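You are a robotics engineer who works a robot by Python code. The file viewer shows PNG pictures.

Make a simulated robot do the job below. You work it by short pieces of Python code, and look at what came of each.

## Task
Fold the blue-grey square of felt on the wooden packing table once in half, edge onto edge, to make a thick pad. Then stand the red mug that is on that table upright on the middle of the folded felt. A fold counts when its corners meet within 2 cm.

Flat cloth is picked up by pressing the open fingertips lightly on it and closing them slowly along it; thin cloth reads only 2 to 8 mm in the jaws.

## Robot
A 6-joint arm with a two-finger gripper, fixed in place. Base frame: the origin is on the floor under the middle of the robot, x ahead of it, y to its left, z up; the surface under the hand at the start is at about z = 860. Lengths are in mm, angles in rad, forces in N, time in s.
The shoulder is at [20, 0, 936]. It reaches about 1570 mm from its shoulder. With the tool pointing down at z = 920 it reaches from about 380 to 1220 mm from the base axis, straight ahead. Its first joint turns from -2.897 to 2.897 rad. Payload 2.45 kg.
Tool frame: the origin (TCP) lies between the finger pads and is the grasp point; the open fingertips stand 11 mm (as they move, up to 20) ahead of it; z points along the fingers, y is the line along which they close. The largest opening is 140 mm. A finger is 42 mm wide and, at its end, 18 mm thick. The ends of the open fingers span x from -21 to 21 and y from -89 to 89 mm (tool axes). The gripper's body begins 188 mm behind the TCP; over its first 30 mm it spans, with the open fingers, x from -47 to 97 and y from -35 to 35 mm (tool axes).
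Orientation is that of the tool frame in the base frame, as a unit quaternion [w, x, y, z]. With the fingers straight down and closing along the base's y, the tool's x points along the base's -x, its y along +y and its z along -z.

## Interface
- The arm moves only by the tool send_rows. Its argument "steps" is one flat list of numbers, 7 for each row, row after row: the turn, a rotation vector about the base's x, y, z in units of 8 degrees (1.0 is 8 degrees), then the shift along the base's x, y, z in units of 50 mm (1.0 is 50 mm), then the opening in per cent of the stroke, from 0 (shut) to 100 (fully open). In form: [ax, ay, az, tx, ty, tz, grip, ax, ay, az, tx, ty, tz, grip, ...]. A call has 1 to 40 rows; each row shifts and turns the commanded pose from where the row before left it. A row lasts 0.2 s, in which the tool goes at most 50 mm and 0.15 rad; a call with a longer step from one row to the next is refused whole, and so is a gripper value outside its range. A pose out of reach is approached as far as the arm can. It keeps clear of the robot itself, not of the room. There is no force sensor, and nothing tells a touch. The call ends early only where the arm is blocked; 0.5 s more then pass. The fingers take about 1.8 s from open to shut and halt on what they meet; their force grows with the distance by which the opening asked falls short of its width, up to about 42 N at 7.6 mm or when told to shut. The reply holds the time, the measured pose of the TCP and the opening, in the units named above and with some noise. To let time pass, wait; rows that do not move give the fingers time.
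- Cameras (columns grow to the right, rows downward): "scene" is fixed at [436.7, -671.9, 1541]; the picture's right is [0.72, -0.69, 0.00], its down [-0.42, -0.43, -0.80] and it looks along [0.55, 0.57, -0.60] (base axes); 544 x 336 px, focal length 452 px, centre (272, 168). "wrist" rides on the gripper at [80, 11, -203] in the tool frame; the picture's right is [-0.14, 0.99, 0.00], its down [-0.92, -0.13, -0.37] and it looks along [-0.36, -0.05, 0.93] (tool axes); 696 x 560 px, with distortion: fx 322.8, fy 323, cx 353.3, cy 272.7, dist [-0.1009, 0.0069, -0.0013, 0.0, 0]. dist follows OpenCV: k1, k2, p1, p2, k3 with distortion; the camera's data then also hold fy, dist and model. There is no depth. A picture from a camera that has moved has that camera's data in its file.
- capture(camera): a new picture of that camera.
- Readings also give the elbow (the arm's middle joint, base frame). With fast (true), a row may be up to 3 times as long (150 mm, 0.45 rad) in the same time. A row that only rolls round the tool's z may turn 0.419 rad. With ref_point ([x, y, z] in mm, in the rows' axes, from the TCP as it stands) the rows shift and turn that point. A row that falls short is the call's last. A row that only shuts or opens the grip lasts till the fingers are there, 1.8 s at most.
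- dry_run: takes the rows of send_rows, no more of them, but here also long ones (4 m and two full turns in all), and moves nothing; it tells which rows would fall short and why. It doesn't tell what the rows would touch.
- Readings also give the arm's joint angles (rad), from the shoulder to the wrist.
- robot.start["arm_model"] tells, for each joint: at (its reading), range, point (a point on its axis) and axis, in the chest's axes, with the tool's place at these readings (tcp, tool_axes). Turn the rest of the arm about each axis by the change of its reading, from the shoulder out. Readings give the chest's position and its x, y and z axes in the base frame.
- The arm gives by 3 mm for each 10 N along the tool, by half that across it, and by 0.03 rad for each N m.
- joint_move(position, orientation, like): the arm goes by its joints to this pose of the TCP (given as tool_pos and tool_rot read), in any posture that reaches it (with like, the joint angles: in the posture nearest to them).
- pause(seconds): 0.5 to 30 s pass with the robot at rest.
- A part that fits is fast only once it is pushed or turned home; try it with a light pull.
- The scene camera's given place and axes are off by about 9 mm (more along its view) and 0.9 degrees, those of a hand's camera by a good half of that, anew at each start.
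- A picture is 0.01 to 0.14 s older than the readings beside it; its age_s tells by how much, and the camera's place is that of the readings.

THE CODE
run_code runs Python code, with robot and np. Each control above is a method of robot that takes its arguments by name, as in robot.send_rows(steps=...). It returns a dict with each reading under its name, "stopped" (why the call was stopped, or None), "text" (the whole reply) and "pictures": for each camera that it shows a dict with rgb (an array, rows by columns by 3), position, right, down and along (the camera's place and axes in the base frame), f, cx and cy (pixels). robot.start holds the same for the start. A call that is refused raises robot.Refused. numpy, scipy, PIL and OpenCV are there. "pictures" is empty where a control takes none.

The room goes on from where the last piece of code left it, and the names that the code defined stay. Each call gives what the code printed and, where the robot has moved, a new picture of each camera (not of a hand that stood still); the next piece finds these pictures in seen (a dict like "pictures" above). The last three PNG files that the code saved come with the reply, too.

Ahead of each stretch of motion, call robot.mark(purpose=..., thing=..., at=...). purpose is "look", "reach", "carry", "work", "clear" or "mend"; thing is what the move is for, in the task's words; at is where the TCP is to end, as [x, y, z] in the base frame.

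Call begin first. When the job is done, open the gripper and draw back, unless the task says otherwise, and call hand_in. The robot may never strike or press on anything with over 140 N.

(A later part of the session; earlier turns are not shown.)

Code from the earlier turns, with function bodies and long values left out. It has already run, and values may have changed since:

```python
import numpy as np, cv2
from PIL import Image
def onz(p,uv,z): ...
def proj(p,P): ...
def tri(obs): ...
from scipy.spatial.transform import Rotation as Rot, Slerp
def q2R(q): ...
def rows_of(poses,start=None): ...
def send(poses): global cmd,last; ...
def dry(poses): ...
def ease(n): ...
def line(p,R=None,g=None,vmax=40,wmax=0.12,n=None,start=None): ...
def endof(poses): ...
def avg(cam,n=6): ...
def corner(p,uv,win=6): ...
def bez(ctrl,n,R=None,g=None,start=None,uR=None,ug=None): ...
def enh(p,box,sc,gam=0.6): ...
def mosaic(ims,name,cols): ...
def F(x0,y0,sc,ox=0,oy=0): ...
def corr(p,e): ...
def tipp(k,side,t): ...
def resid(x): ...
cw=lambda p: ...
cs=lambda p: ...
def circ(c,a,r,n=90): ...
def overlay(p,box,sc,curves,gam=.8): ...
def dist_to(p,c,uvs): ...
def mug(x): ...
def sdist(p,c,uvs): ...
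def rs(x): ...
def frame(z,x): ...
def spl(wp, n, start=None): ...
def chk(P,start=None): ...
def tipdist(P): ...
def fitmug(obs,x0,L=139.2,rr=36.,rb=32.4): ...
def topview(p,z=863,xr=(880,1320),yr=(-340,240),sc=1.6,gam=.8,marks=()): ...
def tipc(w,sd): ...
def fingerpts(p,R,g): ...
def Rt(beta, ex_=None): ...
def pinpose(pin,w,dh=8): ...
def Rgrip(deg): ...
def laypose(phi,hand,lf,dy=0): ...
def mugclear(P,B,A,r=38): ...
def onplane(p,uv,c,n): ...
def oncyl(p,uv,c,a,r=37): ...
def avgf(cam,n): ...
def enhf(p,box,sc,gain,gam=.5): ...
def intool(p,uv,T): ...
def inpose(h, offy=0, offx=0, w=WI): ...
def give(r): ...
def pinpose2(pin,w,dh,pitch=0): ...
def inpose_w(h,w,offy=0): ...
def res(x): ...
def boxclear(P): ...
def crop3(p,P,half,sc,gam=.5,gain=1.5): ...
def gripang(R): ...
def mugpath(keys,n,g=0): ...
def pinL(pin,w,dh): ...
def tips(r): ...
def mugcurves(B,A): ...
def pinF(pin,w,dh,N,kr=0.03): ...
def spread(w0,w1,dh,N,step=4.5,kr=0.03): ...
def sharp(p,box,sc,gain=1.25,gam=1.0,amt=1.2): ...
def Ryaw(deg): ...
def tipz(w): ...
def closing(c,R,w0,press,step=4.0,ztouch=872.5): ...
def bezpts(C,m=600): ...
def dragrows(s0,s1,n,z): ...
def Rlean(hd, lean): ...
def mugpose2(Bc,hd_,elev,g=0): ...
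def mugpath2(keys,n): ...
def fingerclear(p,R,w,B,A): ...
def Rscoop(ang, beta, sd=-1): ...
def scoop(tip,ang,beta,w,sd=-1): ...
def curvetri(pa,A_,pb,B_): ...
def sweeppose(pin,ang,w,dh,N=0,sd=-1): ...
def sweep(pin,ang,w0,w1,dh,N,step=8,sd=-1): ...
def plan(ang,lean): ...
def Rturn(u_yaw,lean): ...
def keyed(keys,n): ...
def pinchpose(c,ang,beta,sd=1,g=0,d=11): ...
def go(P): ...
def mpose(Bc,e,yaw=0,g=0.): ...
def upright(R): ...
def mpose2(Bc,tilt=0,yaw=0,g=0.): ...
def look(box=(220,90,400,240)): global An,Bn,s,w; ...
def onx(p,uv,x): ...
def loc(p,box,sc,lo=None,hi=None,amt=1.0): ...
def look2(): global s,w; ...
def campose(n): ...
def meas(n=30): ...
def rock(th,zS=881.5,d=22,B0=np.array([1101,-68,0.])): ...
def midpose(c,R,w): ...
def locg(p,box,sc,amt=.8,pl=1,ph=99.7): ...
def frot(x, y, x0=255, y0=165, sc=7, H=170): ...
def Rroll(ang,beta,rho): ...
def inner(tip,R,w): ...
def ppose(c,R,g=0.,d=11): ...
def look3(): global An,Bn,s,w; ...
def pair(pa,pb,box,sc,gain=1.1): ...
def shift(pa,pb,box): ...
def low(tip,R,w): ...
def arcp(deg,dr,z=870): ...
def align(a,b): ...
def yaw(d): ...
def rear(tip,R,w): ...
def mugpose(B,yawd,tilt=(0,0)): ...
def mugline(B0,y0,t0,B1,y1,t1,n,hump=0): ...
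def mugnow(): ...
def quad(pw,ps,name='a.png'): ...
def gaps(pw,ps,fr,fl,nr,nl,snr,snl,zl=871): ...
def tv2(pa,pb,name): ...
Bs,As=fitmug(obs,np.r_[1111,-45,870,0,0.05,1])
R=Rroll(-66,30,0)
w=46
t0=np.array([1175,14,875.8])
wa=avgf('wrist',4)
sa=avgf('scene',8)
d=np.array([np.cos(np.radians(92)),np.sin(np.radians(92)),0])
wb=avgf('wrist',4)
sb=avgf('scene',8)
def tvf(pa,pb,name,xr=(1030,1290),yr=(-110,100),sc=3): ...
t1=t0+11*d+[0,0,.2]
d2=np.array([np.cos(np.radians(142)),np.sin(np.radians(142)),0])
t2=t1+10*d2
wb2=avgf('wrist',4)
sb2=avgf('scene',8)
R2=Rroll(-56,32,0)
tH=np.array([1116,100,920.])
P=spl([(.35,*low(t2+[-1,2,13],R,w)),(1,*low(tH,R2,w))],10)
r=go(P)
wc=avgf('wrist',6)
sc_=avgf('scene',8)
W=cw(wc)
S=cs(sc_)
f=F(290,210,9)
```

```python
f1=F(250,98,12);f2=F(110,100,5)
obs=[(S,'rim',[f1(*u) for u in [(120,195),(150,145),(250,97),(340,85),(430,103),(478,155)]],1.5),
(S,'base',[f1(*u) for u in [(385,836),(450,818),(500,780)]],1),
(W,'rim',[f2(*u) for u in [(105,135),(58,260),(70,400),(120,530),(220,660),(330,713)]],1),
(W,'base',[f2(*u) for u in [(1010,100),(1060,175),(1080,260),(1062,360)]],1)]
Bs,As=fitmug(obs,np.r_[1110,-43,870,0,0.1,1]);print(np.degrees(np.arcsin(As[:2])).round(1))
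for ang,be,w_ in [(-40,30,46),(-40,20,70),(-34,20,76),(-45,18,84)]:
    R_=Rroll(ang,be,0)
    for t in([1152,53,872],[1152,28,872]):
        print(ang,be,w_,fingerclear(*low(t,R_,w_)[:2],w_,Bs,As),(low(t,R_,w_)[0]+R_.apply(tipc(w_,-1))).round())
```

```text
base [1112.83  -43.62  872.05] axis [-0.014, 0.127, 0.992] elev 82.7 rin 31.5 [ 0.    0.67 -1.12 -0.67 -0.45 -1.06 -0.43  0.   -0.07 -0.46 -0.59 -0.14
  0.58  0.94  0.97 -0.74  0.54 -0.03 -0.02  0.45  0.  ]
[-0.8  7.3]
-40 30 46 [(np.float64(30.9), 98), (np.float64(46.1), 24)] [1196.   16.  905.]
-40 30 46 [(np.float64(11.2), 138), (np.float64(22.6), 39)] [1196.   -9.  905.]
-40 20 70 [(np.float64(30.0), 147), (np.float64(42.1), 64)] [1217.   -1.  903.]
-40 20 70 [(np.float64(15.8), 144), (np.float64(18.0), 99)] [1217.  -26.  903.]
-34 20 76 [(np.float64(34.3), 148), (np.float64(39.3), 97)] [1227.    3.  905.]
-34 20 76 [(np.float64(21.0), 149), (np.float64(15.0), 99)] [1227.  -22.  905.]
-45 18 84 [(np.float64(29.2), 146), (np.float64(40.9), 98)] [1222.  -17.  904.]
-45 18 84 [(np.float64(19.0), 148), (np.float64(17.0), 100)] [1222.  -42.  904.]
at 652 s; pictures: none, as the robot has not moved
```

```python
R=Rroll(-38,24,0);w=64
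t0=np.array([1144,48.5,872.]);d=np.array([np.cos(np.radians(-96)),np.sin(np.radians(-96)),0])
print(fingerclear(*low(t0+24*d,R,w)[:2],w,Bs,As))
robot.mark(purpose='work',thing='lower far corner of the felt',at=list(map(float,low(t0+22*d,R,w)[0])))
P=spl([(.68,*low(t0+[-2,5,14],R,w)),(1,*low(t0+[0,0,.6],R,w))],11);chk(P)
print(min(min(c[0] for c in fingerclear(p,R_,g*1.4,Bs,As)) for p,R_,g in P))
r=go(P);print(r['stopped'],tips(r),give(r))
wa=avgf('wrist',4);sa=avgf('scene',6)
assert r['stopped'] is None and tips(r)[0][2]>870.3
P=spl([(.22,*low(t0+[0,0,-.2],R,w)),(1,*low(t0+14*d+[0,0,-.2],R,w))],8);chk(P)
r=go(P);print(r['stopped'],tips(r),give(r))
wb=avgf('wrist',4);sb=avgf('scene',6)
print(shift(sa,sb,(264,112,288,135)))
tvf(wa,wb,'a.png')
pair(sa,sb,(225,100,335,210),6).save('c.png')
```

```text
[(np.float64(2.1), 140), (np.float64(13.4), 50)]
rows 11 max mm 13.4 max rad 0.068
21.3
t 655.2 pos [1171.9, 28.3, 899.8] cmd [1171.05   27.37  898.77] rot err deg [-0.16 -0.03  0.16] w 63.9 stopped None
None (array([1144.84,   49.25,  873.57]), array([1205.36,    2.33,  907.86])) 0.8978105005410828
rows 8 max mm 3.3 max rad 0.0
t 657.1 pos [1169.2, 13.9, 899.8] cmd [1169.58   13.45  897.97] rot err deg [0.06 0.08 0.14] w 63.9 stopped None
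None (array([1142.1 ,   34.97,  873.71]), array([1202.66,  -12.12,  907.69])) 1.9056237377222816
(array([ 0.2 , -0.05], dtype=float32), 0.9650937152063644)
at 657 s; pictures: scene, wrist, a.png, c.png
```

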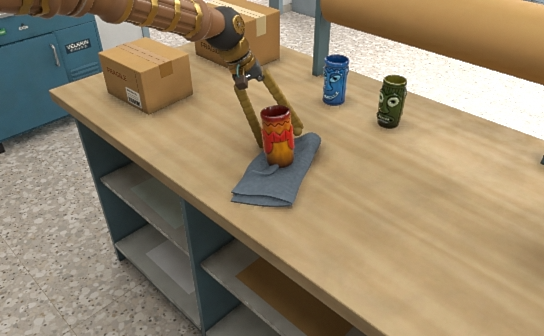

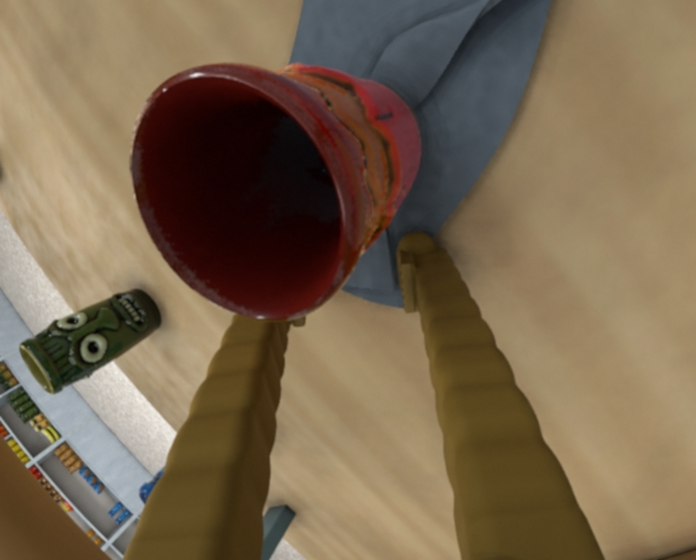

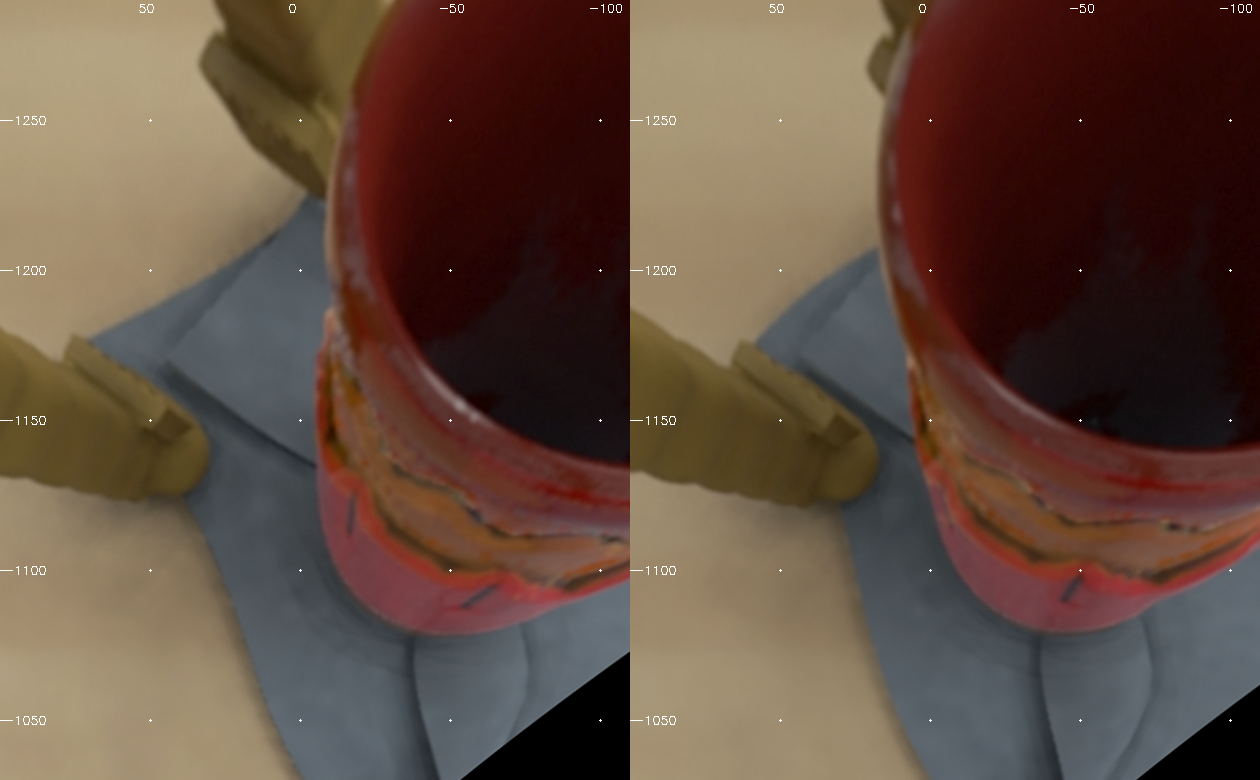

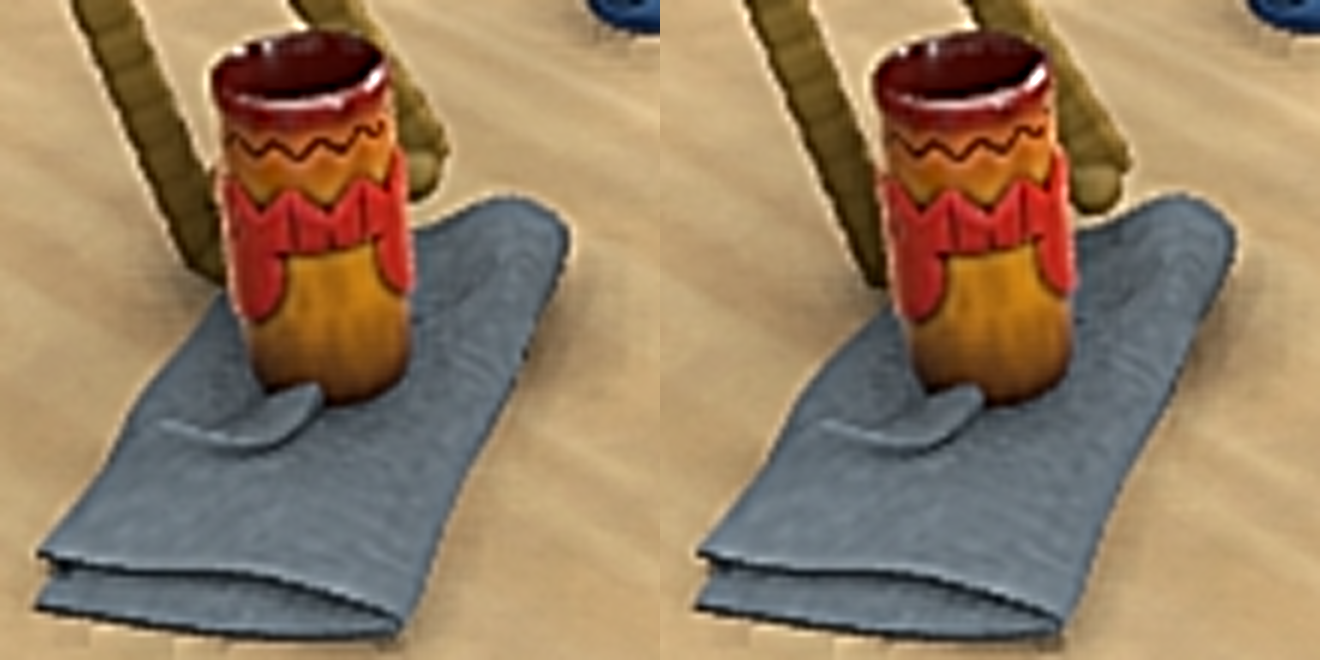

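```python
t1=t0+14*d+[0,0,-.2]
for be in(24,21,19):
  for hd,L in((-80,9),(-70,9),(-60,9)):
    d2=np.array([np.cos(np.radians(hd)),np.sin(np.radians(hd)),0]);R_=Rroll(-38,be,0)
    t=t1+L*d2;print(be,hd,t.round(1),fingerclear(*low(t,R_,w)[:2],w,Bs,As))
loc(wb,(330,220,450,330),8).save('a.png')
W=cw(wb)
print(fingerclear(np.array(last['tool_pos']),q2R(last['tool_rot']),w,Bs,As))
```

```text
24 -80 [1144.1   25.7  871.8] [(np.float64(4.8), 140), (np.float64(15.0), 50)]
24 -70 [1145.6   26.1  871.8] [(np.float64(6.2), 140), (np.float64(15.7), 50)]
24 -60 [1147.    26.8  871.8] [(np.float64(7.8), 140), (np.float64(16.7), 50)]
21 -80 [1144.1   25.7  871.8] [(np.float64(6.5), 143), (np.float64(14.0), 50)]
21 -70 [1145.6   26.1  871.8] [(np.float64(7.9), 143), (np.float64(14.7), 50)]
21 -60 [1147.    26.8  871.8] [(np.float64(9.5), 143), (np.float64(15.8), 50)]
19 -80 [1144.1   25.7  871.8] [(np.float64(8.0), 142), (np.float64(13.2), 75)]
19 -70 [1145.6   26.1  871.8] [(np.float64(9.6), 142), (np.float64(13.9), 84)]
19 -60 [1147.    26.8  871.8] [(np.float64(11.1), 142), (np.float64(14.8), 94)]
[(np.float64(9.9), 143), (np.float64(23.3), 48)]
at 657 s; pictures: a.png
```

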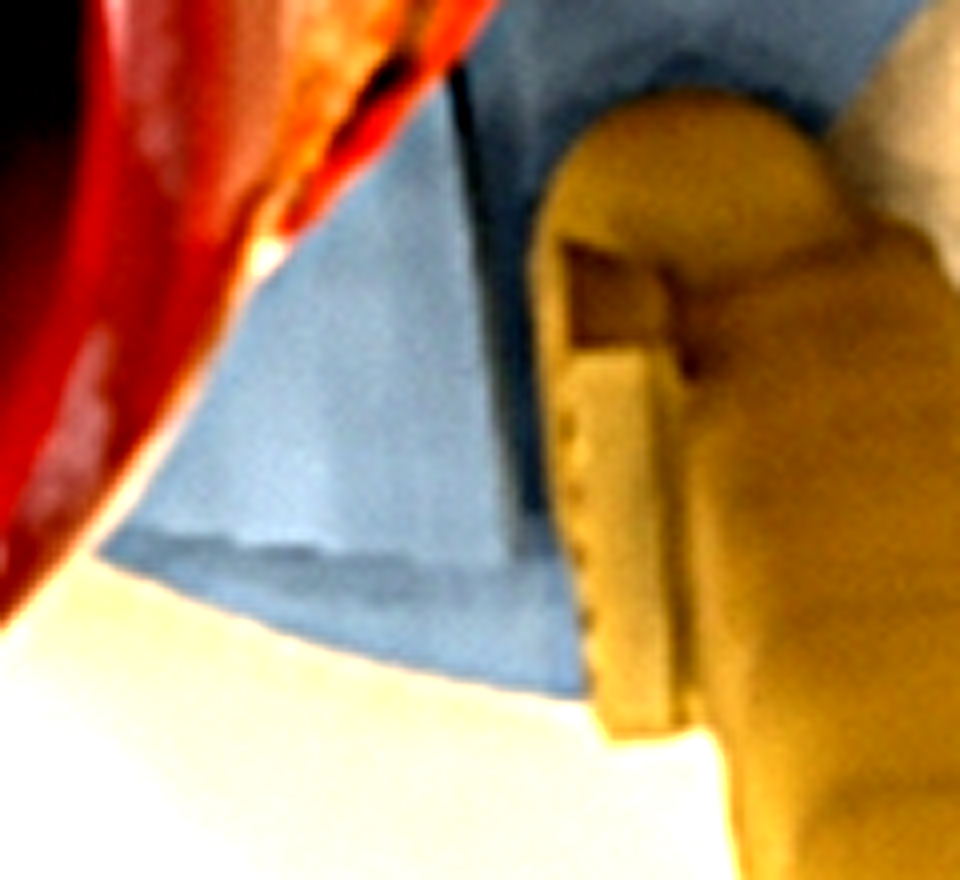

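```python
d2=np.array([np.cos(np.radians(-86)),np.sin(np.radians(-86)),0]);t2=t1+7.5*d2+[0,0,.3];R3=Rroll(-38,21,0)
P=spl([(1,*low(t2,R3,w))],5);print(fingerclear(*P[-1][:2],w,Bs,As))
r=go(P);print(r['stopped'],tips(r),give(r))
wb2=avgf('wrist',4);sb2=avgf('scene',6)
print(shift(sb,sb2,(264,112,288,135)))
R2=Rroll(-52,30,0);tH=np.array([1120,100,920.])
robot.mark(purpose='clear',thing='lower far corner of the felt',at=list(map(float,low(tH,R2,56)[0])))
P=spl([(.35,*low(t2+[-1,7,12],R3,w)),(1,*low(tH,R2,56))],11);chk(P)
print(min(min(c[0] for c in fingerclear(p,R_,g*1.4,Bs,As)) for p,R_,g in P))
r=go(P);print(r['stopped'],tips(r))
wc=avgf('wrist',6);sc_=avgf('scene',8)
print(shift(sa,sc_,(264,112,288,135)))
tvf(wb2,wc,'a.png')
loc(wc,(280,200,380,300),9).save('b.png')
pair(sa,sc_,(225,100,335,210),6).save('c.png')
```

```text
[(np.float64(6.5), 144), (np.float64(15.0), 51)]
t 658.5 pos [1173.2, 7.1, 897.3] cmd [1171.15    5.15  896.44] rot err deg [ 0.25 -0.1   0.29] w 64.3 stopped None
None (array([1144.93,   29.1 ,  872.97]), array([1207.14,  -19.17,  903.07])) 0.6531446767237605
(array([0.62, 0.15], dtype=float32), 0.969831330795808)
rows 11 max mm 16.4 max rad 0.06
7.0
t 661.0 pos [1138.6, 79.2, 946.9] cmd [1137.08   78.14  947.94] rot err deg [-0.11  0.1   0.41] w 56.4 stopped None
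None (array([1121.2 ,  101.03,  918.86]), array([1162.37,   49.25,  957.08]))
(array([1.11, 0.25], dtype=float32), 0.9402239877395673)
at 661 s; pictures: scene, wrist, a.png, b.png, c.png
```

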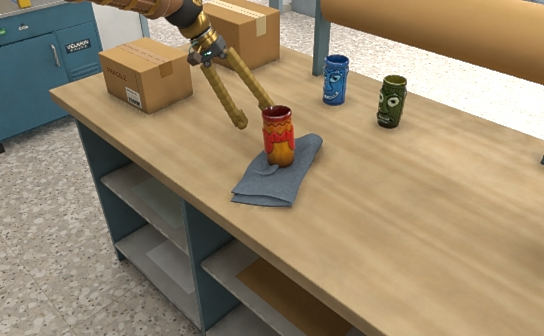

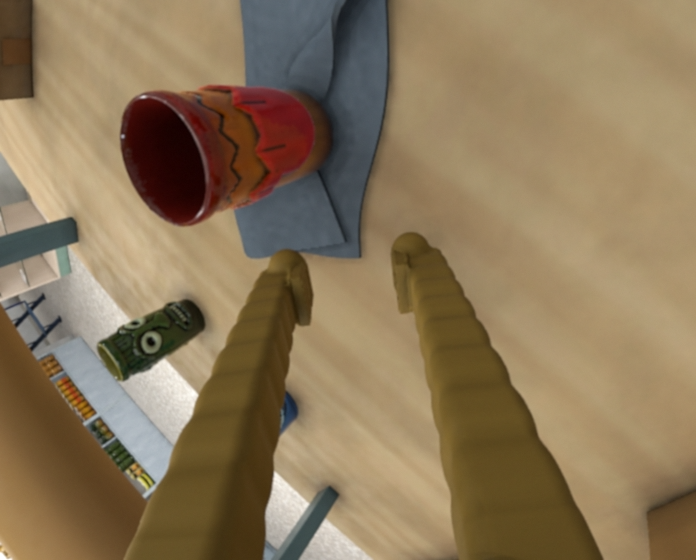

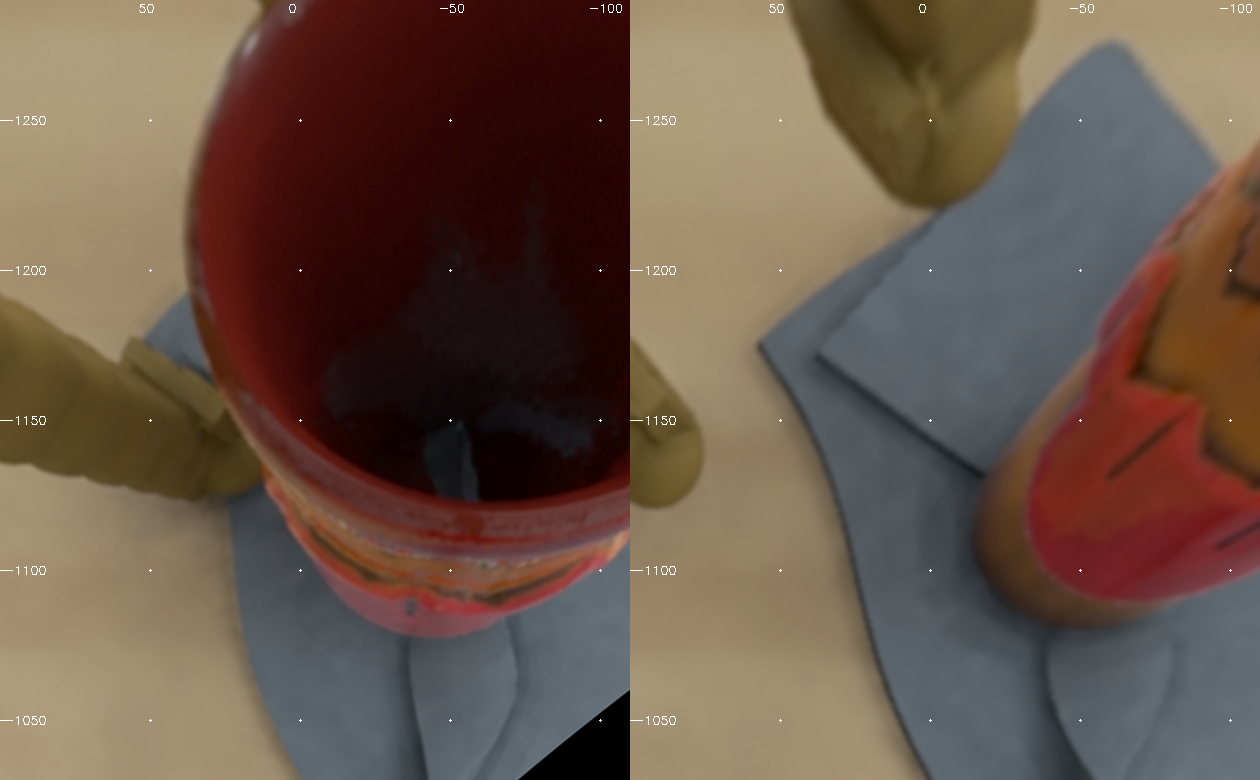

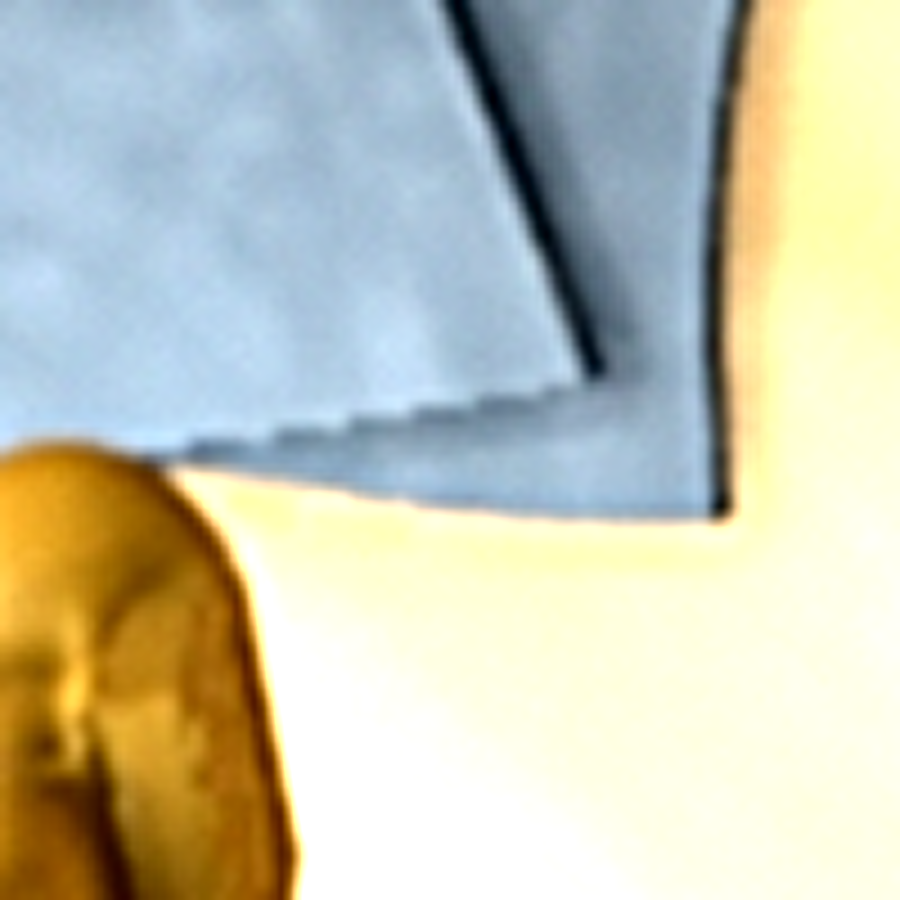

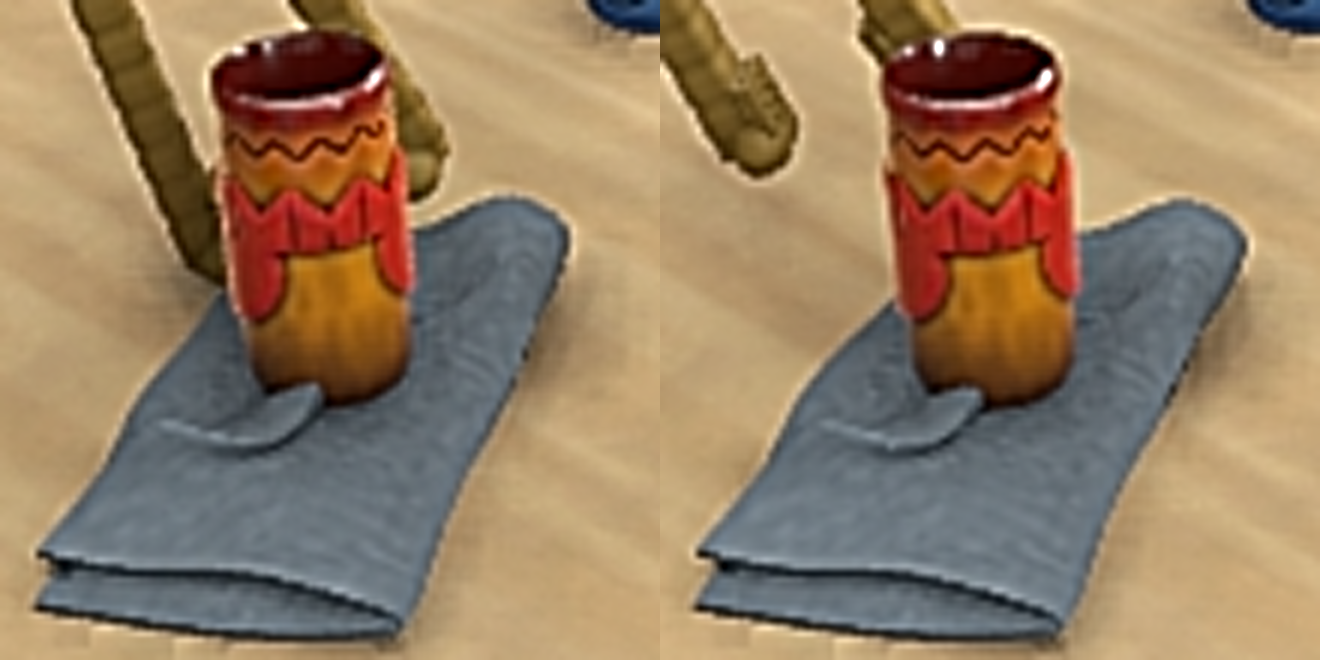

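```python
W=cw(wc);f=F(280,200,9)
FR=onz(W,f(722,520),864);FL=onz(W,f(600,378),871);print(FR.round(1),FL.round(1),(FR-FL).round(1),np.linalg.norm(FR-FL))
print([onz(W,f(*uv),864).round(1).tolist() for uv in [(716,400),(714,250),(722,120),(745,0)]],onz(W,f(452,0),871).round(1))
As2=As+np.array([.01,-.012,0]);As2/=np.linalg.norm(As2)
def Rtilt(ang,be,ti):
    n=np.array([np.cos(np.radians(ang)),np.sin(np.radians(ang)),0])
    return Rot.from_rotvec(-n*np.radians(ti))*Rroll(ang,be,0)
def lowe(tip,R,w):   # places the centre of the lower end of the lower fingertip
    e=R.apply([11,0,0]);e=e if e[2]<0 else -e
    return low(np.array(tip,float)-e,R,w)
for ang,be,ti,w_ in [(-38,20,0,84),(-38,28,10,56),(-38,28,15,56)]:
    R_=Rtilt(ang,be,ti);print(R_.apply([0,0,-1]).round(2))
    for t in([1151,34,872],[1141,23,872]):
        q=(lowe if ti else low)(t,R_,w_)
        print(ang,be,ti,w_,fingerclear(*q[:2],w_,Bs,As2),(q[0]+R_.apply(tipc(w_,-1))).round())
```

```text
[1177.7   56.8  864. ] [1168.9   39.8  871. ] [ 8.8 17.1 -7. ] 20.43978080054949
[[1166.6, 49.6, 864.0], [1152.9, 41.4, 864.0], [1140.8, 35.5, 864.0], [1129.0, 31.6, 864.0]] [1145.     7.1  871. ]
[-0.27  0.21  0.94]
-38 20 0 84 [(np.float64(22.5), 147), (np.float64(22.2), 100)] [1228.  -26.  908.]
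-38 20 0 84 [(np.float64(9.3), 145), (np.float64(9.5), 84)] [1218.  -37.  908.]
[-0.28  0.41  0.87]
-38 28 10 56 [(np.float64(24.4), 101), (np.float64(17.7), 11)] [1201.  -11.  909.]
-38 28 10 56 [(np.float64(9.7), 100), (np.float64(4.3), 9)] [1191.  -22.  909.]
[-0.23  0.47  0.85]
-38 28 15 56 [(np.float64(32.1), 89), (np.float64(17.7), 13)] [1203.   -8.  909.]
-38 28 15 56 [(np.float64(17.7), 97), (np.float64(4.1), 11)] [1193.  -19.  909.]
at 661 s; pictures: none, as the robot has not moved
```

```python
R=Rroll(-38,20,0);w=84
t0=np.array([1151,35,872.]);d=np.array([np.cos(np.radians(222)),np.sin(np.radians(222)),0])
robot.mark(purpose='work',thing='lower far corner of the felt',at=list(map(float,low(t0+14*d,R,w)[0])))
P=spl([(.7,*low(t0+[-2,6,14],R,w)),(1,*low(t0+[0,0,.4],R,w))],11);chk(P)
print(min(min(c[0] for c in fingerclear(p,R_,g*1.4,Bs,As2)) for p,R_,g in P),fingerclear(*low(t0+14*d,R,w)[:2],w,Bs,As2))
r=go(P);print(r['stopped'],tips(r),give(r))
wa=avgf('wrist',4);sa=avgf('scene',6)
assert r['stopped'] is None and tips(r)[0][2]>870.3
P=spl([(.22,*low(t0+[0,0,-.3],R,w)),(1,*low(t0+14*d+[0,0,-.3],R,w))],8);chk(P)
r=go(P);print(r['stopped'],tips(r),give(r))
wb=avgf('wrist',4);sb=avgf('scene',6)
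print(shift(sa,sb,(264,112,288,135)))
tvf(wa,wb,'a.png')
pair(sa,sb,(225,100,335,210),6).save('c.png')
```

```text
rows 11 max mm 16.1 max rad 0.058
23.0 [(np.float64(9.9), 146), (np.float64(12.0), 79)]
t 663.7 pos [1188.5, 7.5, 899.3] cmd [1187.18    6.73  898.29] rot err deg [-0.08 -0.12  0.19] w 83.5 stopped None
None (array([1152.48,   35.45,  873.34]), array([1229.24,  -24.11,  908.99])) 0.7509951028823808
rows 8 max mm 3.3 max rad 0.0
t 665.5 pos [1178.1, -2.8, 898.4] cmd [1176.78   -2.63  897.59] rot err deg [ 0.23 -0.16 -0.17] w 83.5 stopped None
None (array([1142.27,   25.53,  872.57]), array([1218.63,  -34.73,  907.94])) 0.36568501527533037
(array([-0.19, -0.04], dtype=float32), 0.9774169151174997)
at 666 s; pictures: scene, wrist, a.png, c.png
```

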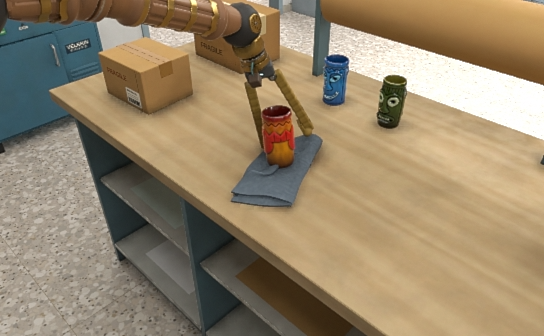

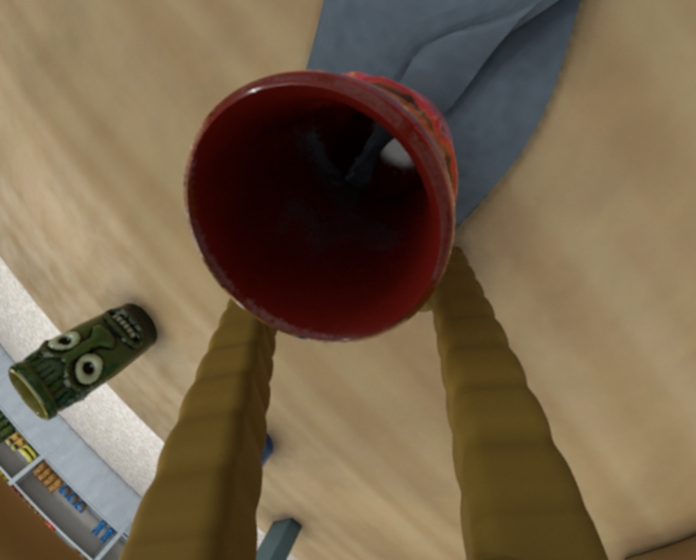

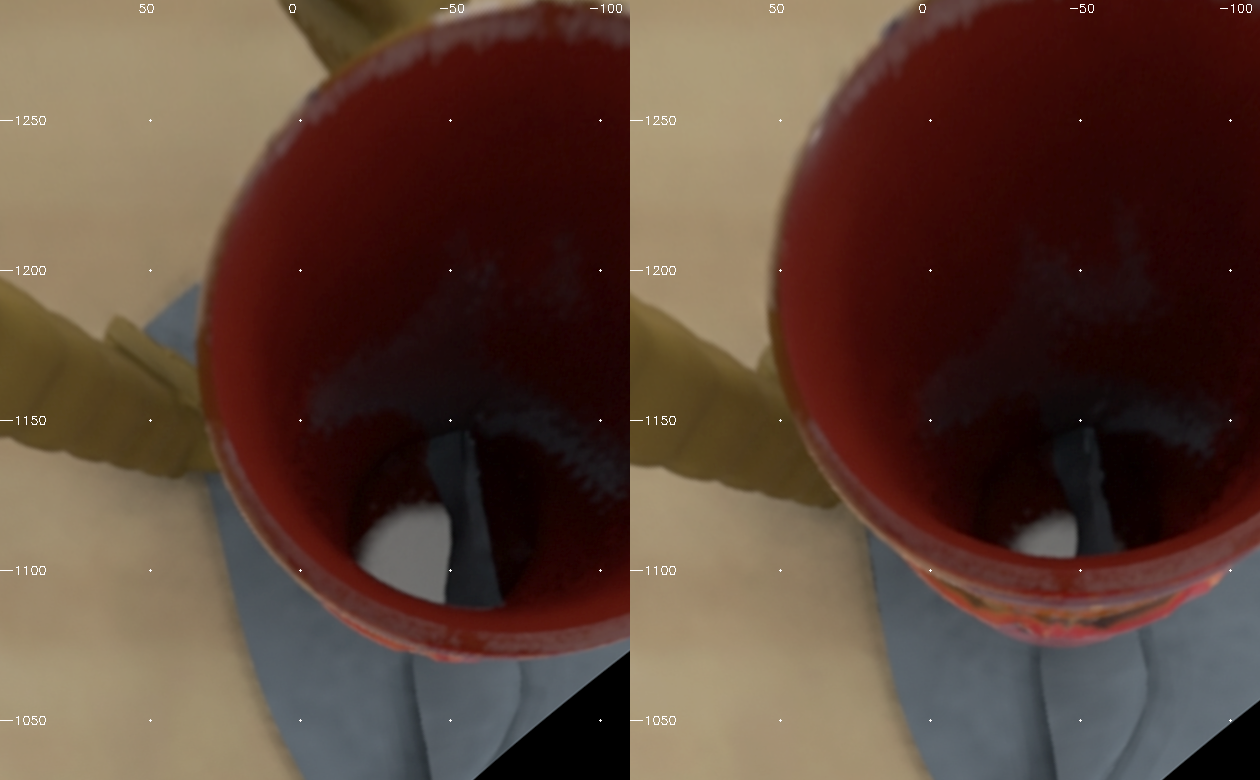

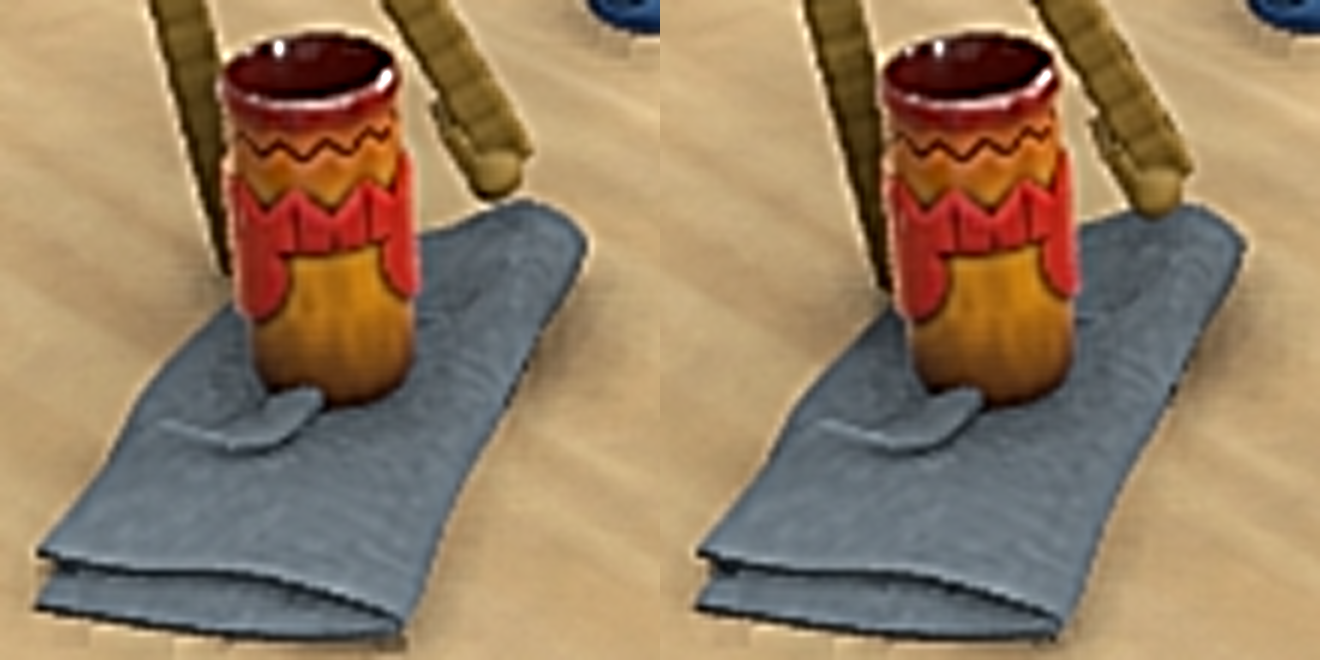

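```python
t2=t0+14*d
R2=Rroll(-54,30,0);tH=np.array([1112,98,920.])
robot.mark(purpose='clear',thing='lower far corner of the felt',at=list(map(float,low(tH,R2,56)[0])))
P=spl([(.33,*low(t2+[0,8,12],R,w)),(.6,*low(t2+[-6,42,32],Rroll(-44,24,0),72)),(1,*low(tH,R2,56))],12);chk(P)
print(min(min(c[0] for c in fingerclear(p,R_,g*1.4,Bs,As2)) for p,R_,g in P))
r=go(P);print(r['stopped'],tips(r))
wd=avgf('wrist',6);sd_=avgf('scene',8)
print(shift(sa,sd_,(264,112,288,135)))
tvf(wc,wd,'a.png',xr=(980,1290))
loc(wd,(280,200,380,300),9).save('b.png')
```

```text
rows 12 max mm 16.0 max rad 0.055
10.4
t 669.1 pos [1128.3, 76.3, 946.5] cmd [1128.31   75.55  947.94] rot err deg [ 0.14 -0.08  0.46] w 56.5 stopped None
None (array([1111.72,   98.87,  918.48]), array([1151.03,   45.49,  956.65]))
(array([0.29, 0.  ], dtype=float32), 0.9482441011429208)
at 669 s; pictures: scene, wrist, a.png, b.png
```

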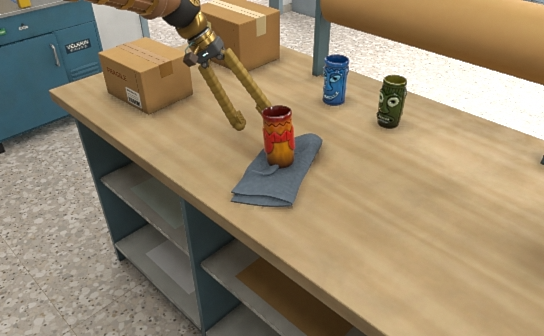

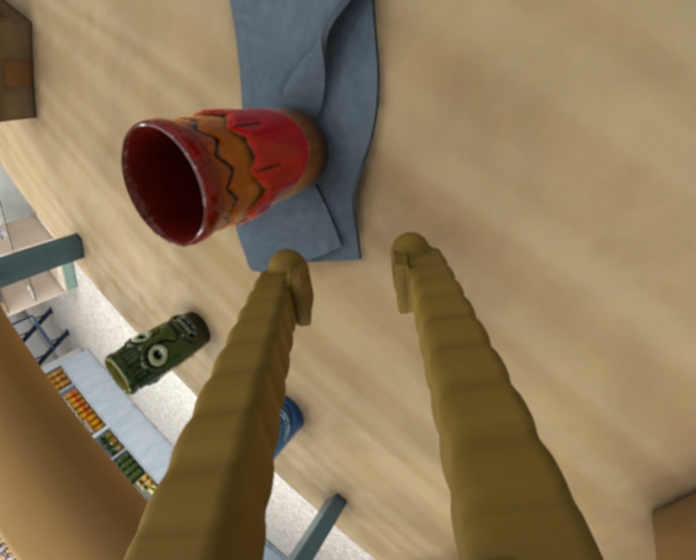

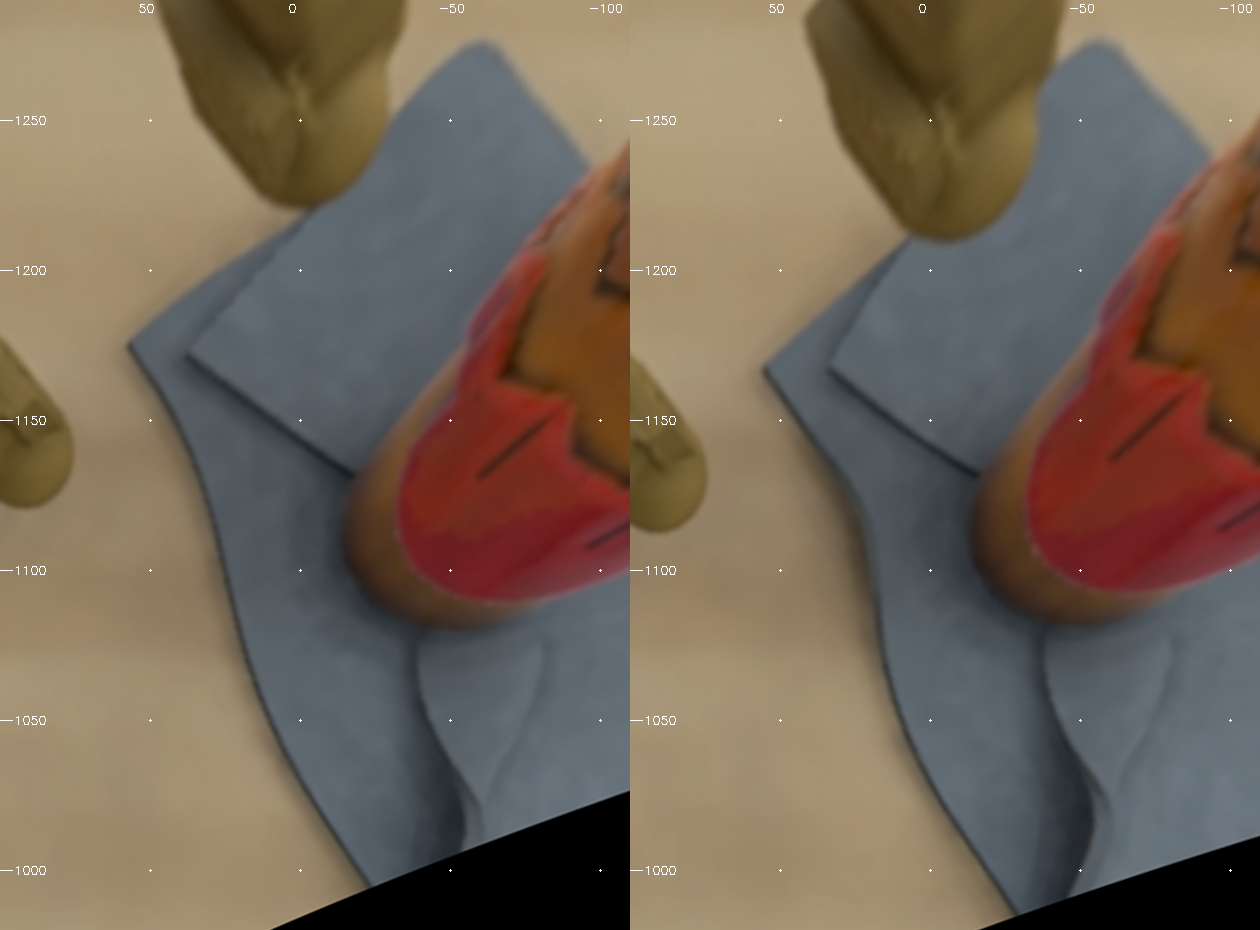

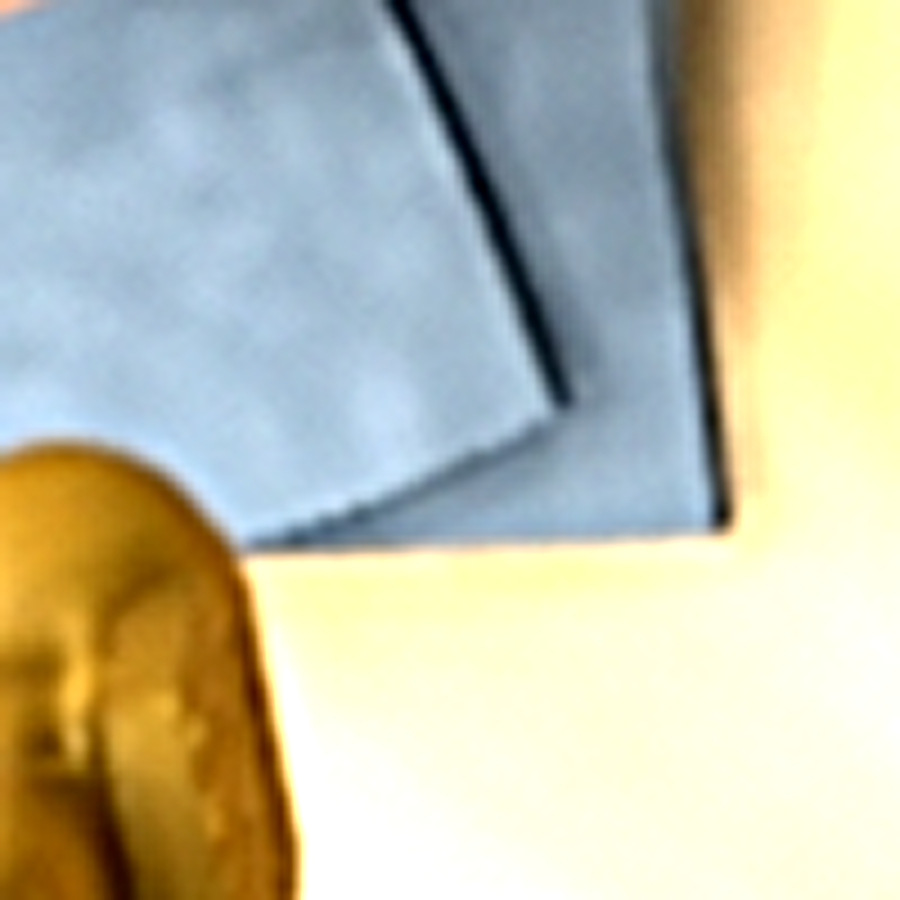

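```python
W=cw(wd);f=F(280,200,9)
FR=onz(W,f(724,531),864);FL=onz(W,f(568,407),871);print(FR.round(1),FL.round(1),(FR-FL).round(1),np.linalg.norm(FR-FL))
R=Rroll(-78,30,0);w=46
d=np.array([np.cos(np.radians(-80)),np.sin(np.radians(-80)),0]);t0=np.r_[FR[:2]+[-3,0],871.3]-11*d
print(t0,fingerclear(*low(t0+23*d,R,w)[:2],w,Bs,As2))
robot.mark(purpose='work',thing='lower far corner of the felt',at=list(map(float,low(t0+20*d,R,w)[0])))
P=spl([(.7,*low(t0+[-2,4,12],R,w)),(1,*low(t0,R,w))],11);chk(P)
r=go(P);print(r['stopped'],tips(r),give(r))
wa=avgf('wrist',4);sa=avgf('scene',6)
print(np.mean([tips(robot.capture(camera='scene'))[0] for i in range(6)],0))
tvf(wd,wa,'a.png')
loc(wa,(330,200,460,330),7).save('b.png')
```

```text
[1169.5   55.1  864. ] [1164.3   35.8  871. ] [ 5.2 19.2 -7. ] 21.135241027041044
[1164.56   65.9   871.3 ] [(np.float64(13.3), 35), (np.float64(49.2), 9)]
rows 11 max mm 11.1 max rad 0.08
t 671.6 pos [1169.9, 42.5, 895.2] cmd [1169.4    43.17  897.05] rot err deg [ 0.04 -0.15  0.29] w 45.6 stopped None
None (array([1165.06,   65.05,  869.54]), array([1177.07,    9.52,  902.33])) -1.983032289540446
Traceback (most recent call last):
  File "code343", line 10, in <module>
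    print(np.mean([tips(robot.capture(camera='scene'))[0] for i in range(6)],0))
                   ~~~~^^^^^^^^^^^^^^^^^^^^^^^^^^^^^^^
  File "code98", line 7, in tips
    R=q2R(r['tool_rot']);p=np.array(r['tool_pos']);w=r['width']
          ~^^^^^^^^^^^^
KeyError: 'tool_rot'
at 672 s; pictures: scene, wrist
```

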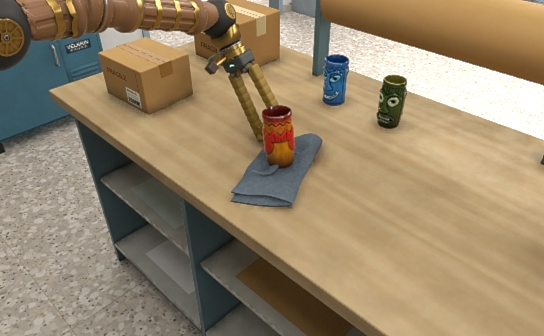

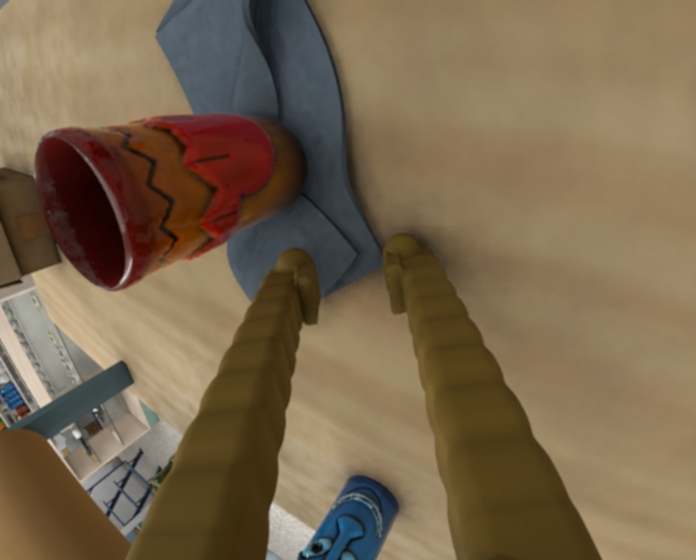

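```python
t1=t0+11*d+[0,0,1.0]
P=spl([(.3,*low(t0+1.5*d+[0,0,1.2],R,w)),(1,*low(t1,R,w))],6);chk(P)
r=go(P);print(r['stopped'],tips(r),give(r))
wb=avgf('wrist',4);sb=avgf('scene',6)
tvf(wa,wb,'a.png')
pair(wa,wb,(320,190,440,320),5,1.6).save('b.png')
```

```text
rows 6 max mm 3.1 max rad 0.0
t 673.1 pos [1172.4, 32.4, 896.3] cmd [1171.31   32.34  898.05] rot err deg [ 0.04 -0.15  0.29] w 45.6 stopped None
None (array([1167.56,   54.95,  870.64]), array([1179.57,   -0.58,  903.43])) -1.5993151977849898
at 673 s; pictures: scene, wrist, a.png, b.png
```

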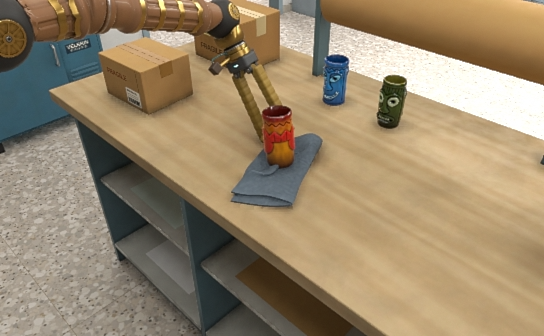

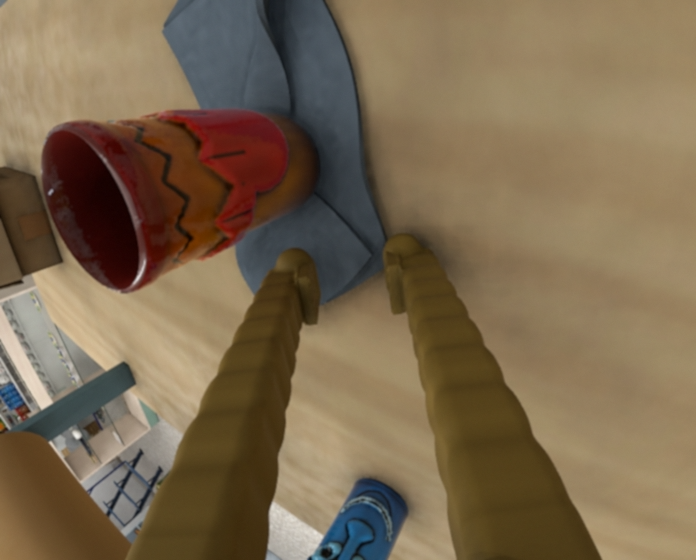

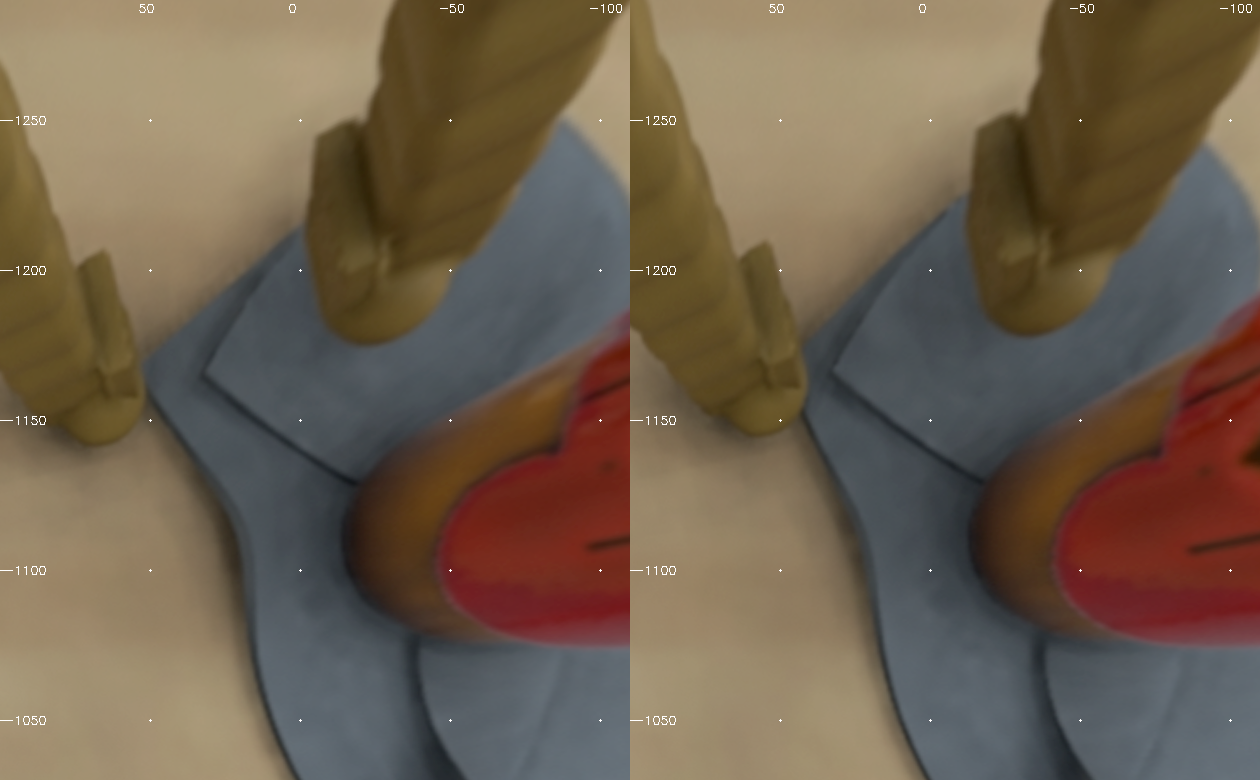

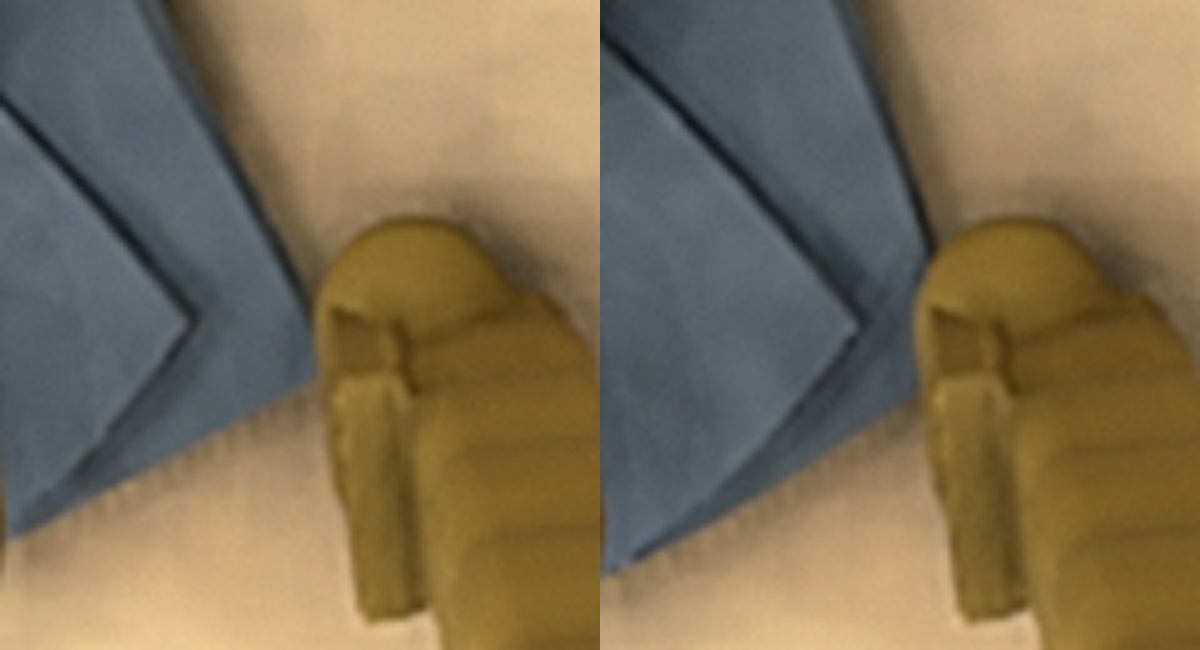

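```python
t2=t1+8.5*d
P=spl([(1,*low(t2,R,w))],5)
r=go(P);print(r['stopped'],tips(r),give(r))
wb2=avgf('wrist',4);sb2=avgf('scene',6)
tvf(wb,wb2,'a.png')
pair(wb,wb2,(320,190,440,320),5,1.6).save('b.png')
```

```text
t 674.4 pos [1174.7, 23.4, 898.2] cmd [1172.78   23.96  898.05] rot err deg [ 0.04 -0.12  0.4 ] w 45.6 stopped None
None (array([1169.8 ,   45.94,  872.54]), array([1181.93,   -9.57,  905.33])) -0.3472185635058595
at 674 s; pictures: scene, wrist, a.png, b.png
```

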